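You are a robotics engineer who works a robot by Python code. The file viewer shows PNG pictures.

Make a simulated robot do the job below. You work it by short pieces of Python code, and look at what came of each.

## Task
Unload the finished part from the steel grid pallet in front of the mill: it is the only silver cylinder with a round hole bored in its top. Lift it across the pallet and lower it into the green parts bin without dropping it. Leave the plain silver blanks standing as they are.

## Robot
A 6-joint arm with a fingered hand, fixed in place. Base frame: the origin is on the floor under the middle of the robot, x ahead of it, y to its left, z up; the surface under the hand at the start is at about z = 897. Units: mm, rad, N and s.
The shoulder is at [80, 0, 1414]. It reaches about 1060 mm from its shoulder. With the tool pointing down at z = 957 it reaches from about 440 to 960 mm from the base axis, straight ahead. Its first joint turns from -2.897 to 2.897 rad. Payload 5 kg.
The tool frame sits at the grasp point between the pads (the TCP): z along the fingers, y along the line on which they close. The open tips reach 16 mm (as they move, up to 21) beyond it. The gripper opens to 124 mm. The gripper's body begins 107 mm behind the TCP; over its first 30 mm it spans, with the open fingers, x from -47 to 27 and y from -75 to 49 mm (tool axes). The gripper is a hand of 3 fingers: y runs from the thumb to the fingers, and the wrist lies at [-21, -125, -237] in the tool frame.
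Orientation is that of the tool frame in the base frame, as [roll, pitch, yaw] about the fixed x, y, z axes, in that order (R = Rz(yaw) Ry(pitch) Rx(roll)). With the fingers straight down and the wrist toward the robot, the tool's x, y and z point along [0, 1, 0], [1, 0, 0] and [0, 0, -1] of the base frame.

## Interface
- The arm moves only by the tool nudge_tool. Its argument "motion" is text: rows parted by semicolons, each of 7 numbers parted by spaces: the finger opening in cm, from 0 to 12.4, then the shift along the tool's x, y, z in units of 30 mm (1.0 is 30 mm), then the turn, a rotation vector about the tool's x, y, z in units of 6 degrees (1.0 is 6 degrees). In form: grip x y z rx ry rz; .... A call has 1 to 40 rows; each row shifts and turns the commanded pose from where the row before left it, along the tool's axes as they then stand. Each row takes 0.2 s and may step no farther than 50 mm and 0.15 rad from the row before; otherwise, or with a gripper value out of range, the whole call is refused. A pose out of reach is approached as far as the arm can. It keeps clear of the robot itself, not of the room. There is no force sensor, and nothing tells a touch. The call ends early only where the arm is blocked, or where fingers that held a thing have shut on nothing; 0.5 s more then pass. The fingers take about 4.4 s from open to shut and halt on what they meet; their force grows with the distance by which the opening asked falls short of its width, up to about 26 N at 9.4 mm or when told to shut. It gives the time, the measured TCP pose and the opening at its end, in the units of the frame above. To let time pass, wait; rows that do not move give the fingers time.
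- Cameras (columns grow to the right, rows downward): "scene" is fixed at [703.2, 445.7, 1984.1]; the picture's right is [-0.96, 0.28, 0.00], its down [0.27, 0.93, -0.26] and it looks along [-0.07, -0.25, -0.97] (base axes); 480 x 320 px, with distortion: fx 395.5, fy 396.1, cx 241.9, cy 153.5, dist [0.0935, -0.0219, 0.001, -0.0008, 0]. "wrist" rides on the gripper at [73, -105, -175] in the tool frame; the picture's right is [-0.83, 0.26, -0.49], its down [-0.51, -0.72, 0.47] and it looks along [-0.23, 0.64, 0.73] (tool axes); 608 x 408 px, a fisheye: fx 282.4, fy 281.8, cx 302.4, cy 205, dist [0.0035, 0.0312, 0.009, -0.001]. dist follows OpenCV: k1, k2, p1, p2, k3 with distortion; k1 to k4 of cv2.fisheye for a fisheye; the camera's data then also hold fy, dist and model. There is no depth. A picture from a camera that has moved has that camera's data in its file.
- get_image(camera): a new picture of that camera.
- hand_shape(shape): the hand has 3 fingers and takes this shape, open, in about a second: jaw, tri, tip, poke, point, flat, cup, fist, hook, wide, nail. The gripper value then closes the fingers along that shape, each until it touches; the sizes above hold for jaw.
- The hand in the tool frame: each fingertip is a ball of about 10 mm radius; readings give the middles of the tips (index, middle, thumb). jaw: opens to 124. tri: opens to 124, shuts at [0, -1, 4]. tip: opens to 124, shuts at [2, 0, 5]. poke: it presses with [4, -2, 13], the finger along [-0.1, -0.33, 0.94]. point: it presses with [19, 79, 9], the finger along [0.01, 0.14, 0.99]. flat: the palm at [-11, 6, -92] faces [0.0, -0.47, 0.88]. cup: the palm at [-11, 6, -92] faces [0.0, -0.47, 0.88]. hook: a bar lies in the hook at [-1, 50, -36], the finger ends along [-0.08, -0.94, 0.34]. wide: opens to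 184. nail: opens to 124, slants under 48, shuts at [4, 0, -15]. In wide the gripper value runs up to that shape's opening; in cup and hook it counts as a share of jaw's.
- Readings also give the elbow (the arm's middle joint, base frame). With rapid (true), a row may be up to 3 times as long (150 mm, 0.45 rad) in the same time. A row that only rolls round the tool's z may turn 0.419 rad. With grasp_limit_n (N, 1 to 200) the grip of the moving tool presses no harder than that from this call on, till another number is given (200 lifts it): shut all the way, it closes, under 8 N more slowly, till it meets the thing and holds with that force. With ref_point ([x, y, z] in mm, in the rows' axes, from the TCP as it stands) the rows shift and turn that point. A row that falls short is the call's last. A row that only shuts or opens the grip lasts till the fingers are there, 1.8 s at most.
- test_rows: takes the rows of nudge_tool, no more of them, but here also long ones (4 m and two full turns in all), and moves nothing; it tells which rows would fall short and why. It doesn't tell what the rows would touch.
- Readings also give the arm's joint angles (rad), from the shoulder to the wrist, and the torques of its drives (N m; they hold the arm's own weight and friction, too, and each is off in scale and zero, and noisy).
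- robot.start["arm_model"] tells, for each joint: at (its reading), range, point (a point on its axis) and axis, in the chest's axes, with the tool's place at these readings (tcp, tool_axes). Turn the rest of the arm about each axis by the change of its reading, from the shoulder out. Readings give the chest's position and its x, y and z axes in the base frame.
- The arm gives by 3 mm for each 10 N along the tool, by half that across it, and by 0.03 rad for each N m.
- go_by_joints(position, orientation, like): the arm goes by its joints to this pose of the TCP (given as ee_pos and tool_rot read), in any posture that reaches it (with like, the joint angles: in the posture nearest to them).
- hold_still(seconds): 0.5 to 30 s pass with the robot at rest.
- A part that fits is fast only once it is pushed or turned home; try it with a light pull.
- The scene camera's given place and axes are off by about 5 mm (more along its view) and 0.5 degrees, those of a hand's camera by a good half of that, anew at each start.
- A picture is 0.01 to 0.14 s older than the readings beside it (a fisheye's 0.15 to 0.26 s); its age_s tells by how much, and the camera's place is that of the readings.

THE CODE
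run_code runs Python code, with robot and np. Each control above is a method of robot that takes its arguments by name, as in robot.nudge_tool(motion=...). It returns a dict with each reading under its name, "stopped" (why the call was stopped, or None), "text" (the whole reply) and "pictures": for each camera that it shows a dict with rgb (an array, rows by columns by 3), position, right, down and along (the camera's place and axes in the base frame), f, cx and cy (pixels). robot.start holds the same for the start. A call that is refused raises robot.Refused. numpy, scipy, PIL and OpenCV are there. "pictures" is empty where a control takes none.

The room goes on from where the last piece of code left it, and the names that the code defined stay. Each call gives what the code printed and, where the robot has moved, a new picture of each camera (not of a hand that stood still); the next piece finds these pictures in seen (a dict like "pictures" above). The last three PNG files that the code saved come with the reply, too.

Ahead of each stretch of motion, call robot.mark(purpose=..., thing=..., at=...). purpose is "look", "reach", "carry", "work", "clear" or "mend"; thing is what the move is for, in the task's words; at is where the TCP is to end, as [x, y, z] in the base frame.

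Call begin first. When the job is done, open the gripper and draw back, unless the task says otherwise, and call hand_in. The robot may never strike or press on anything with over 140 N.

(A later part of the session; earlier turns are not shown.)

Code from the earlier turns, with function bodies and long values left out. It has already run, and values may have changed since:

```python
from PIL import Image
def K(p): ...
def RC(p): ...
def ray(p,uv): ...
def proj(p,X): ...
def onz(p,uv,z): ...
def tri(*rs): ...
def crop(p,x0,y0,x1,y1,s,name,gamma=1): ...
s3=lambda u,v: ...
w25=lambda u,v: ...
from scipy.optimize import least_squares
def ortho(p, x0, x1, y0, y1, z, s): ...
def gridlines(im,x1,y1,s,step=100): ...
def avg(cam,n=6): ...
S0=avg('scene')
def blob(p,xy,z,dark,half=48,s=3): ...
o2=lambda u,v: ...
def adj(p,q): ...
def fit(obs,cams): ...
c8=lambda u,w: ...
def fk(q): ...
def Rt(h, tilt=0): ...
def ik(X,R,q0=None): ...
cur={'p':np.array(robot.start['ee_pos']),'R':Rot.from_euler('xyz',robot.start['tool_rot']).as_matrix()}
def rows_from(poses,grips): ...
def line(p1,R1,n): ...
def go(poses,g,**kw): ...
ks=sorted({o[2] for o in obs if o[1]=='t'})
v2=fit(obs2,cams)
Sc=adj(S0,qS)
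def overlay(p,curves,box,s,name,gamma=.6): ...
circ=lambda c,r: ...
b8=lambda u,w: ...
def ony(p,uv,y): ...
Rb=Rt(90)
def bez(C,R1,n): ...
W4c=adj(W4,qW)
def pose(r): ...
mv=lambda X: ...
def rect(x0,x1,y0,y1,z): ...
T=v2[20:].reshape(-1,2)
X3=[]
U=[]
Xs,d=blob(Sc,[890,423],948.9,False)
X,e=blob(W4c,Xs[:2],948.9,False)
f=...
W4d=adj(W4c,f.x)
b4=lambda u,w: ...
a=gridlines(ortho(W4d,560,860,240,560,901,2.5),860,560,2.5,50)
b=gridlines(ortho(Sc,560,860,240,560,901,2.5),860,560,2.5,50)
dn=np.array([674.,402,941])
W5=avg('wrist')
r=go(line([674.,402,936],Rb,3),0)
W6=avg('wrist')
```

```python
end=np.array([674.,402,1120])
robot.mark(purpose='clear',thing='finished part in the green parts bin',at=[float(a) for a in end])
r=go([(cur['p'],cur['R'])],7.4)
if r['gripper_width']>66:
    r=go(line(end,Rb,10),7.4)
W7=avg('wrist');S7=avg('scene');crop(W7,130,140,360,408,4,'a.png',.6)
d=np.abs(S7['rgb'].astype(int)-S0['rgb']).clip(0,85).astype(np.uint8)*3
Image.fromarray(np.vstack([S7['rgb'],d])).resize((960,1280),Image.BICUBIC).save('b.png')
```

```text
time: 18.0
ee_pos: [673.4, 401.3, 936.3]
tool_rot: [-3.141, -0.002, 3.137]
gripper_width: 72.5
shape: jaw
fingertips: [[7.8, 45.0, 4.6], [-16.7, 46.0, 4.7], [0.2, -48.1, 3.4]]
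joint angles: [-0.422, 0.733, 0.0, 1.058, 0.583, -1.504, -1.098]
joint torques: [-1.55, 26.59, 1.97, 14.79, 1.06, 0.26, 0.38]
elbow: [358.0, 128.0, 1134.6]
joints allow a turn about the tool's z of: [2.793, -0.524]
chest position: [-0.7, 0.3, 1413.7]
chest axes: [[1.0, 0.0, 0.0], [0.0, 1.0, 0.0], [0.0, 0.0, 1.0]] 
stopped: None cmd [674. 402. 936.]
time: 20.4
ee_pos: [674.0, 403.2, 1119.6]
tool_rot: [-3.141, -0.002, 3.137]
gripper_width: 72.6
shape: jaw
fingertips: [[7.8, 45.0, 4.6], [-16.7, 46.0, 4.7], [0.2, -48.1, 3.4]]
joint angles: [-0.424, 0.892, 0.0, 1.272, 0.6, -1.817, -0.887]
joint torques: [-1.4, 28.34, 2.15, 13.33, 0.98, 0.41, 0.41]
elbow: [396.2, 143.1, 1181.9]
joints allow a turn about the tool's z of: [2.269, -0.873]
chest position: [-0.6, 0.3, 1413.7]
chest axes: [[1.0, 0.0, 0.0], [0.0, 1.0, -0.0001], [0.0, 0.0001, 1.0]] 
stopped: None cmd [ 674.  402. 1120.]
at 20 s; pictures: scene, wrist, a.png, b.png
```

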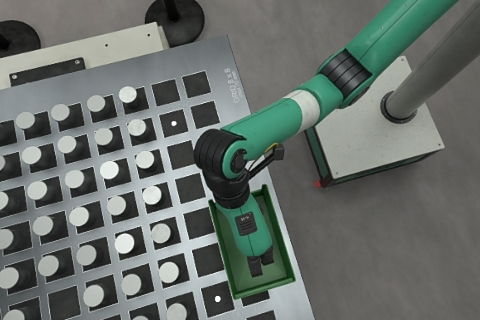

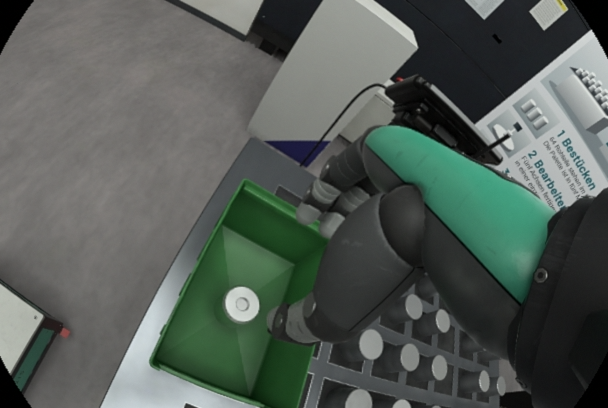

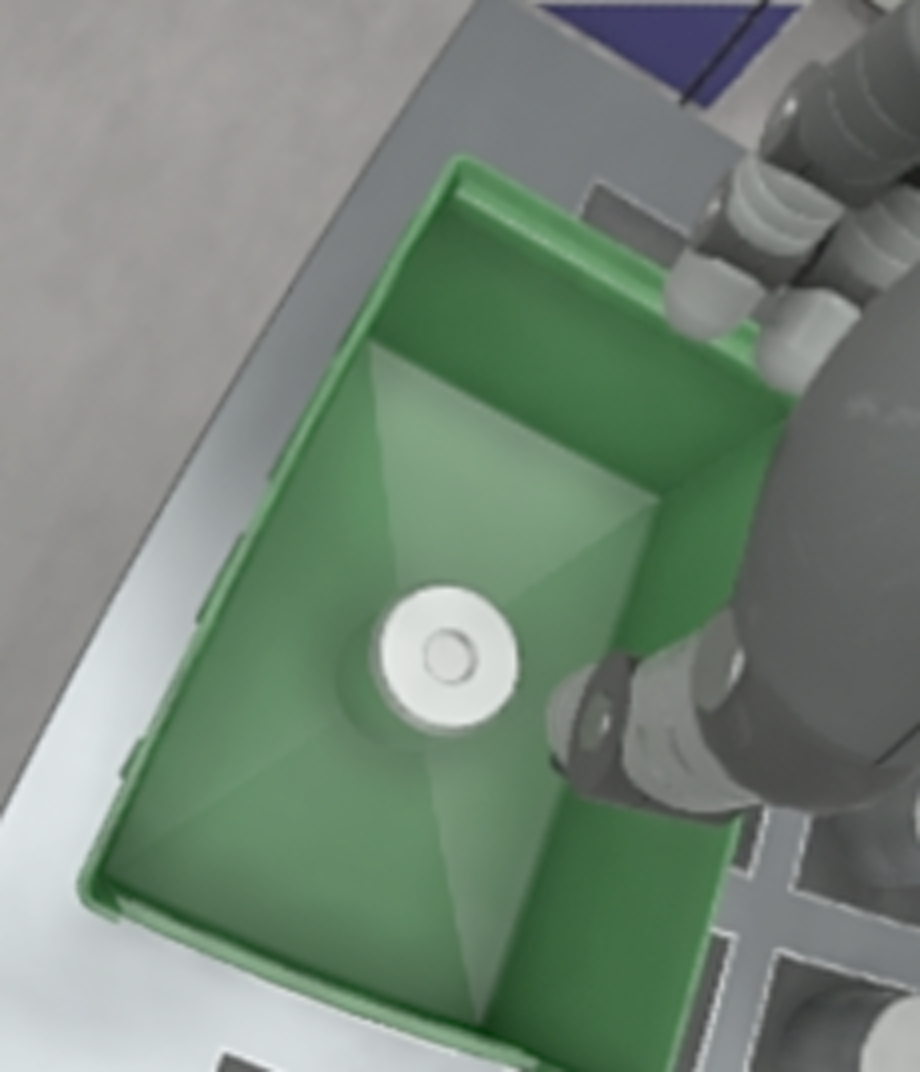

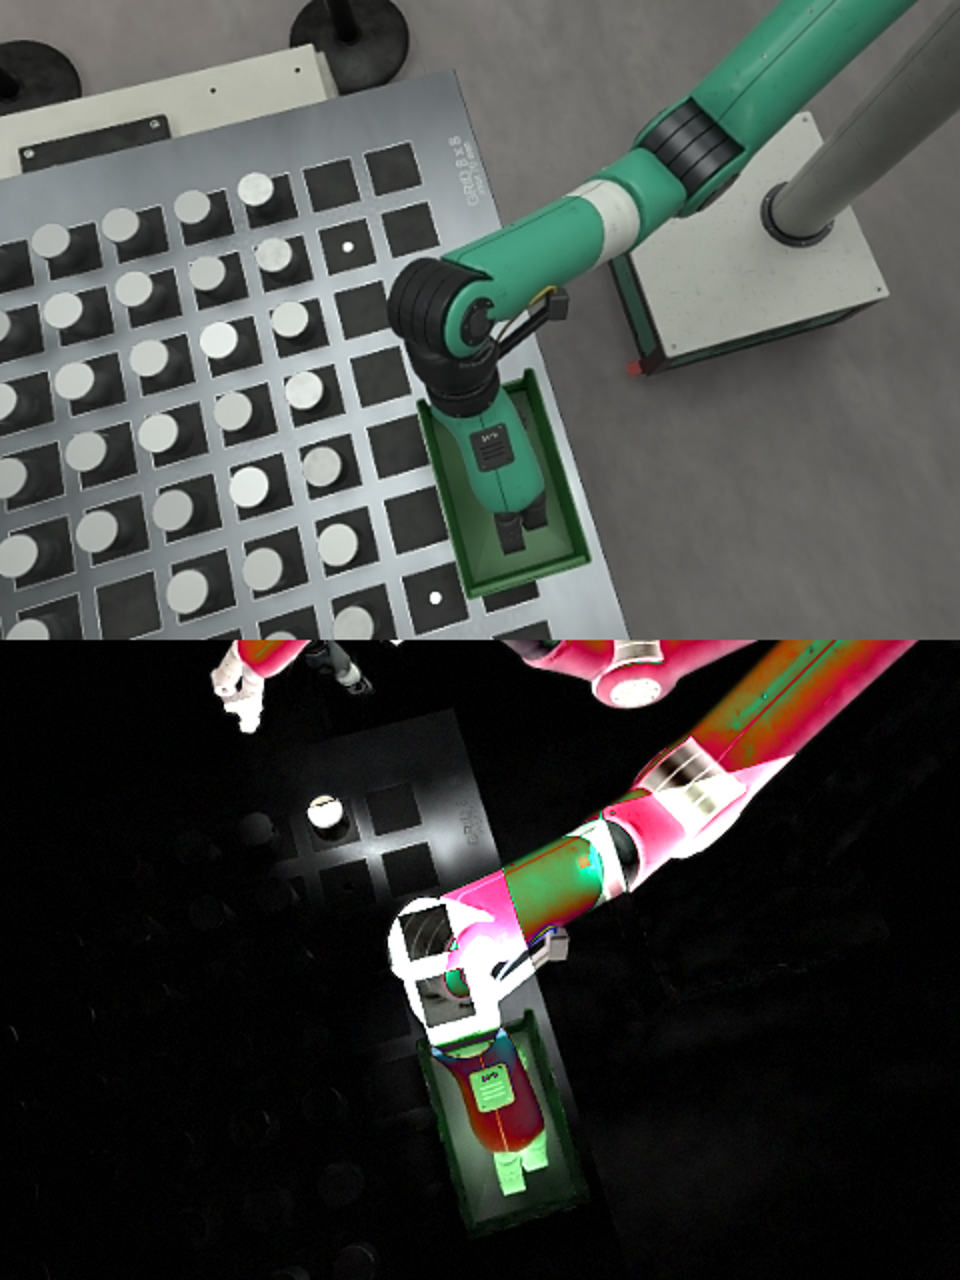

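Request:
hand_in()

```text
Handed in.
```

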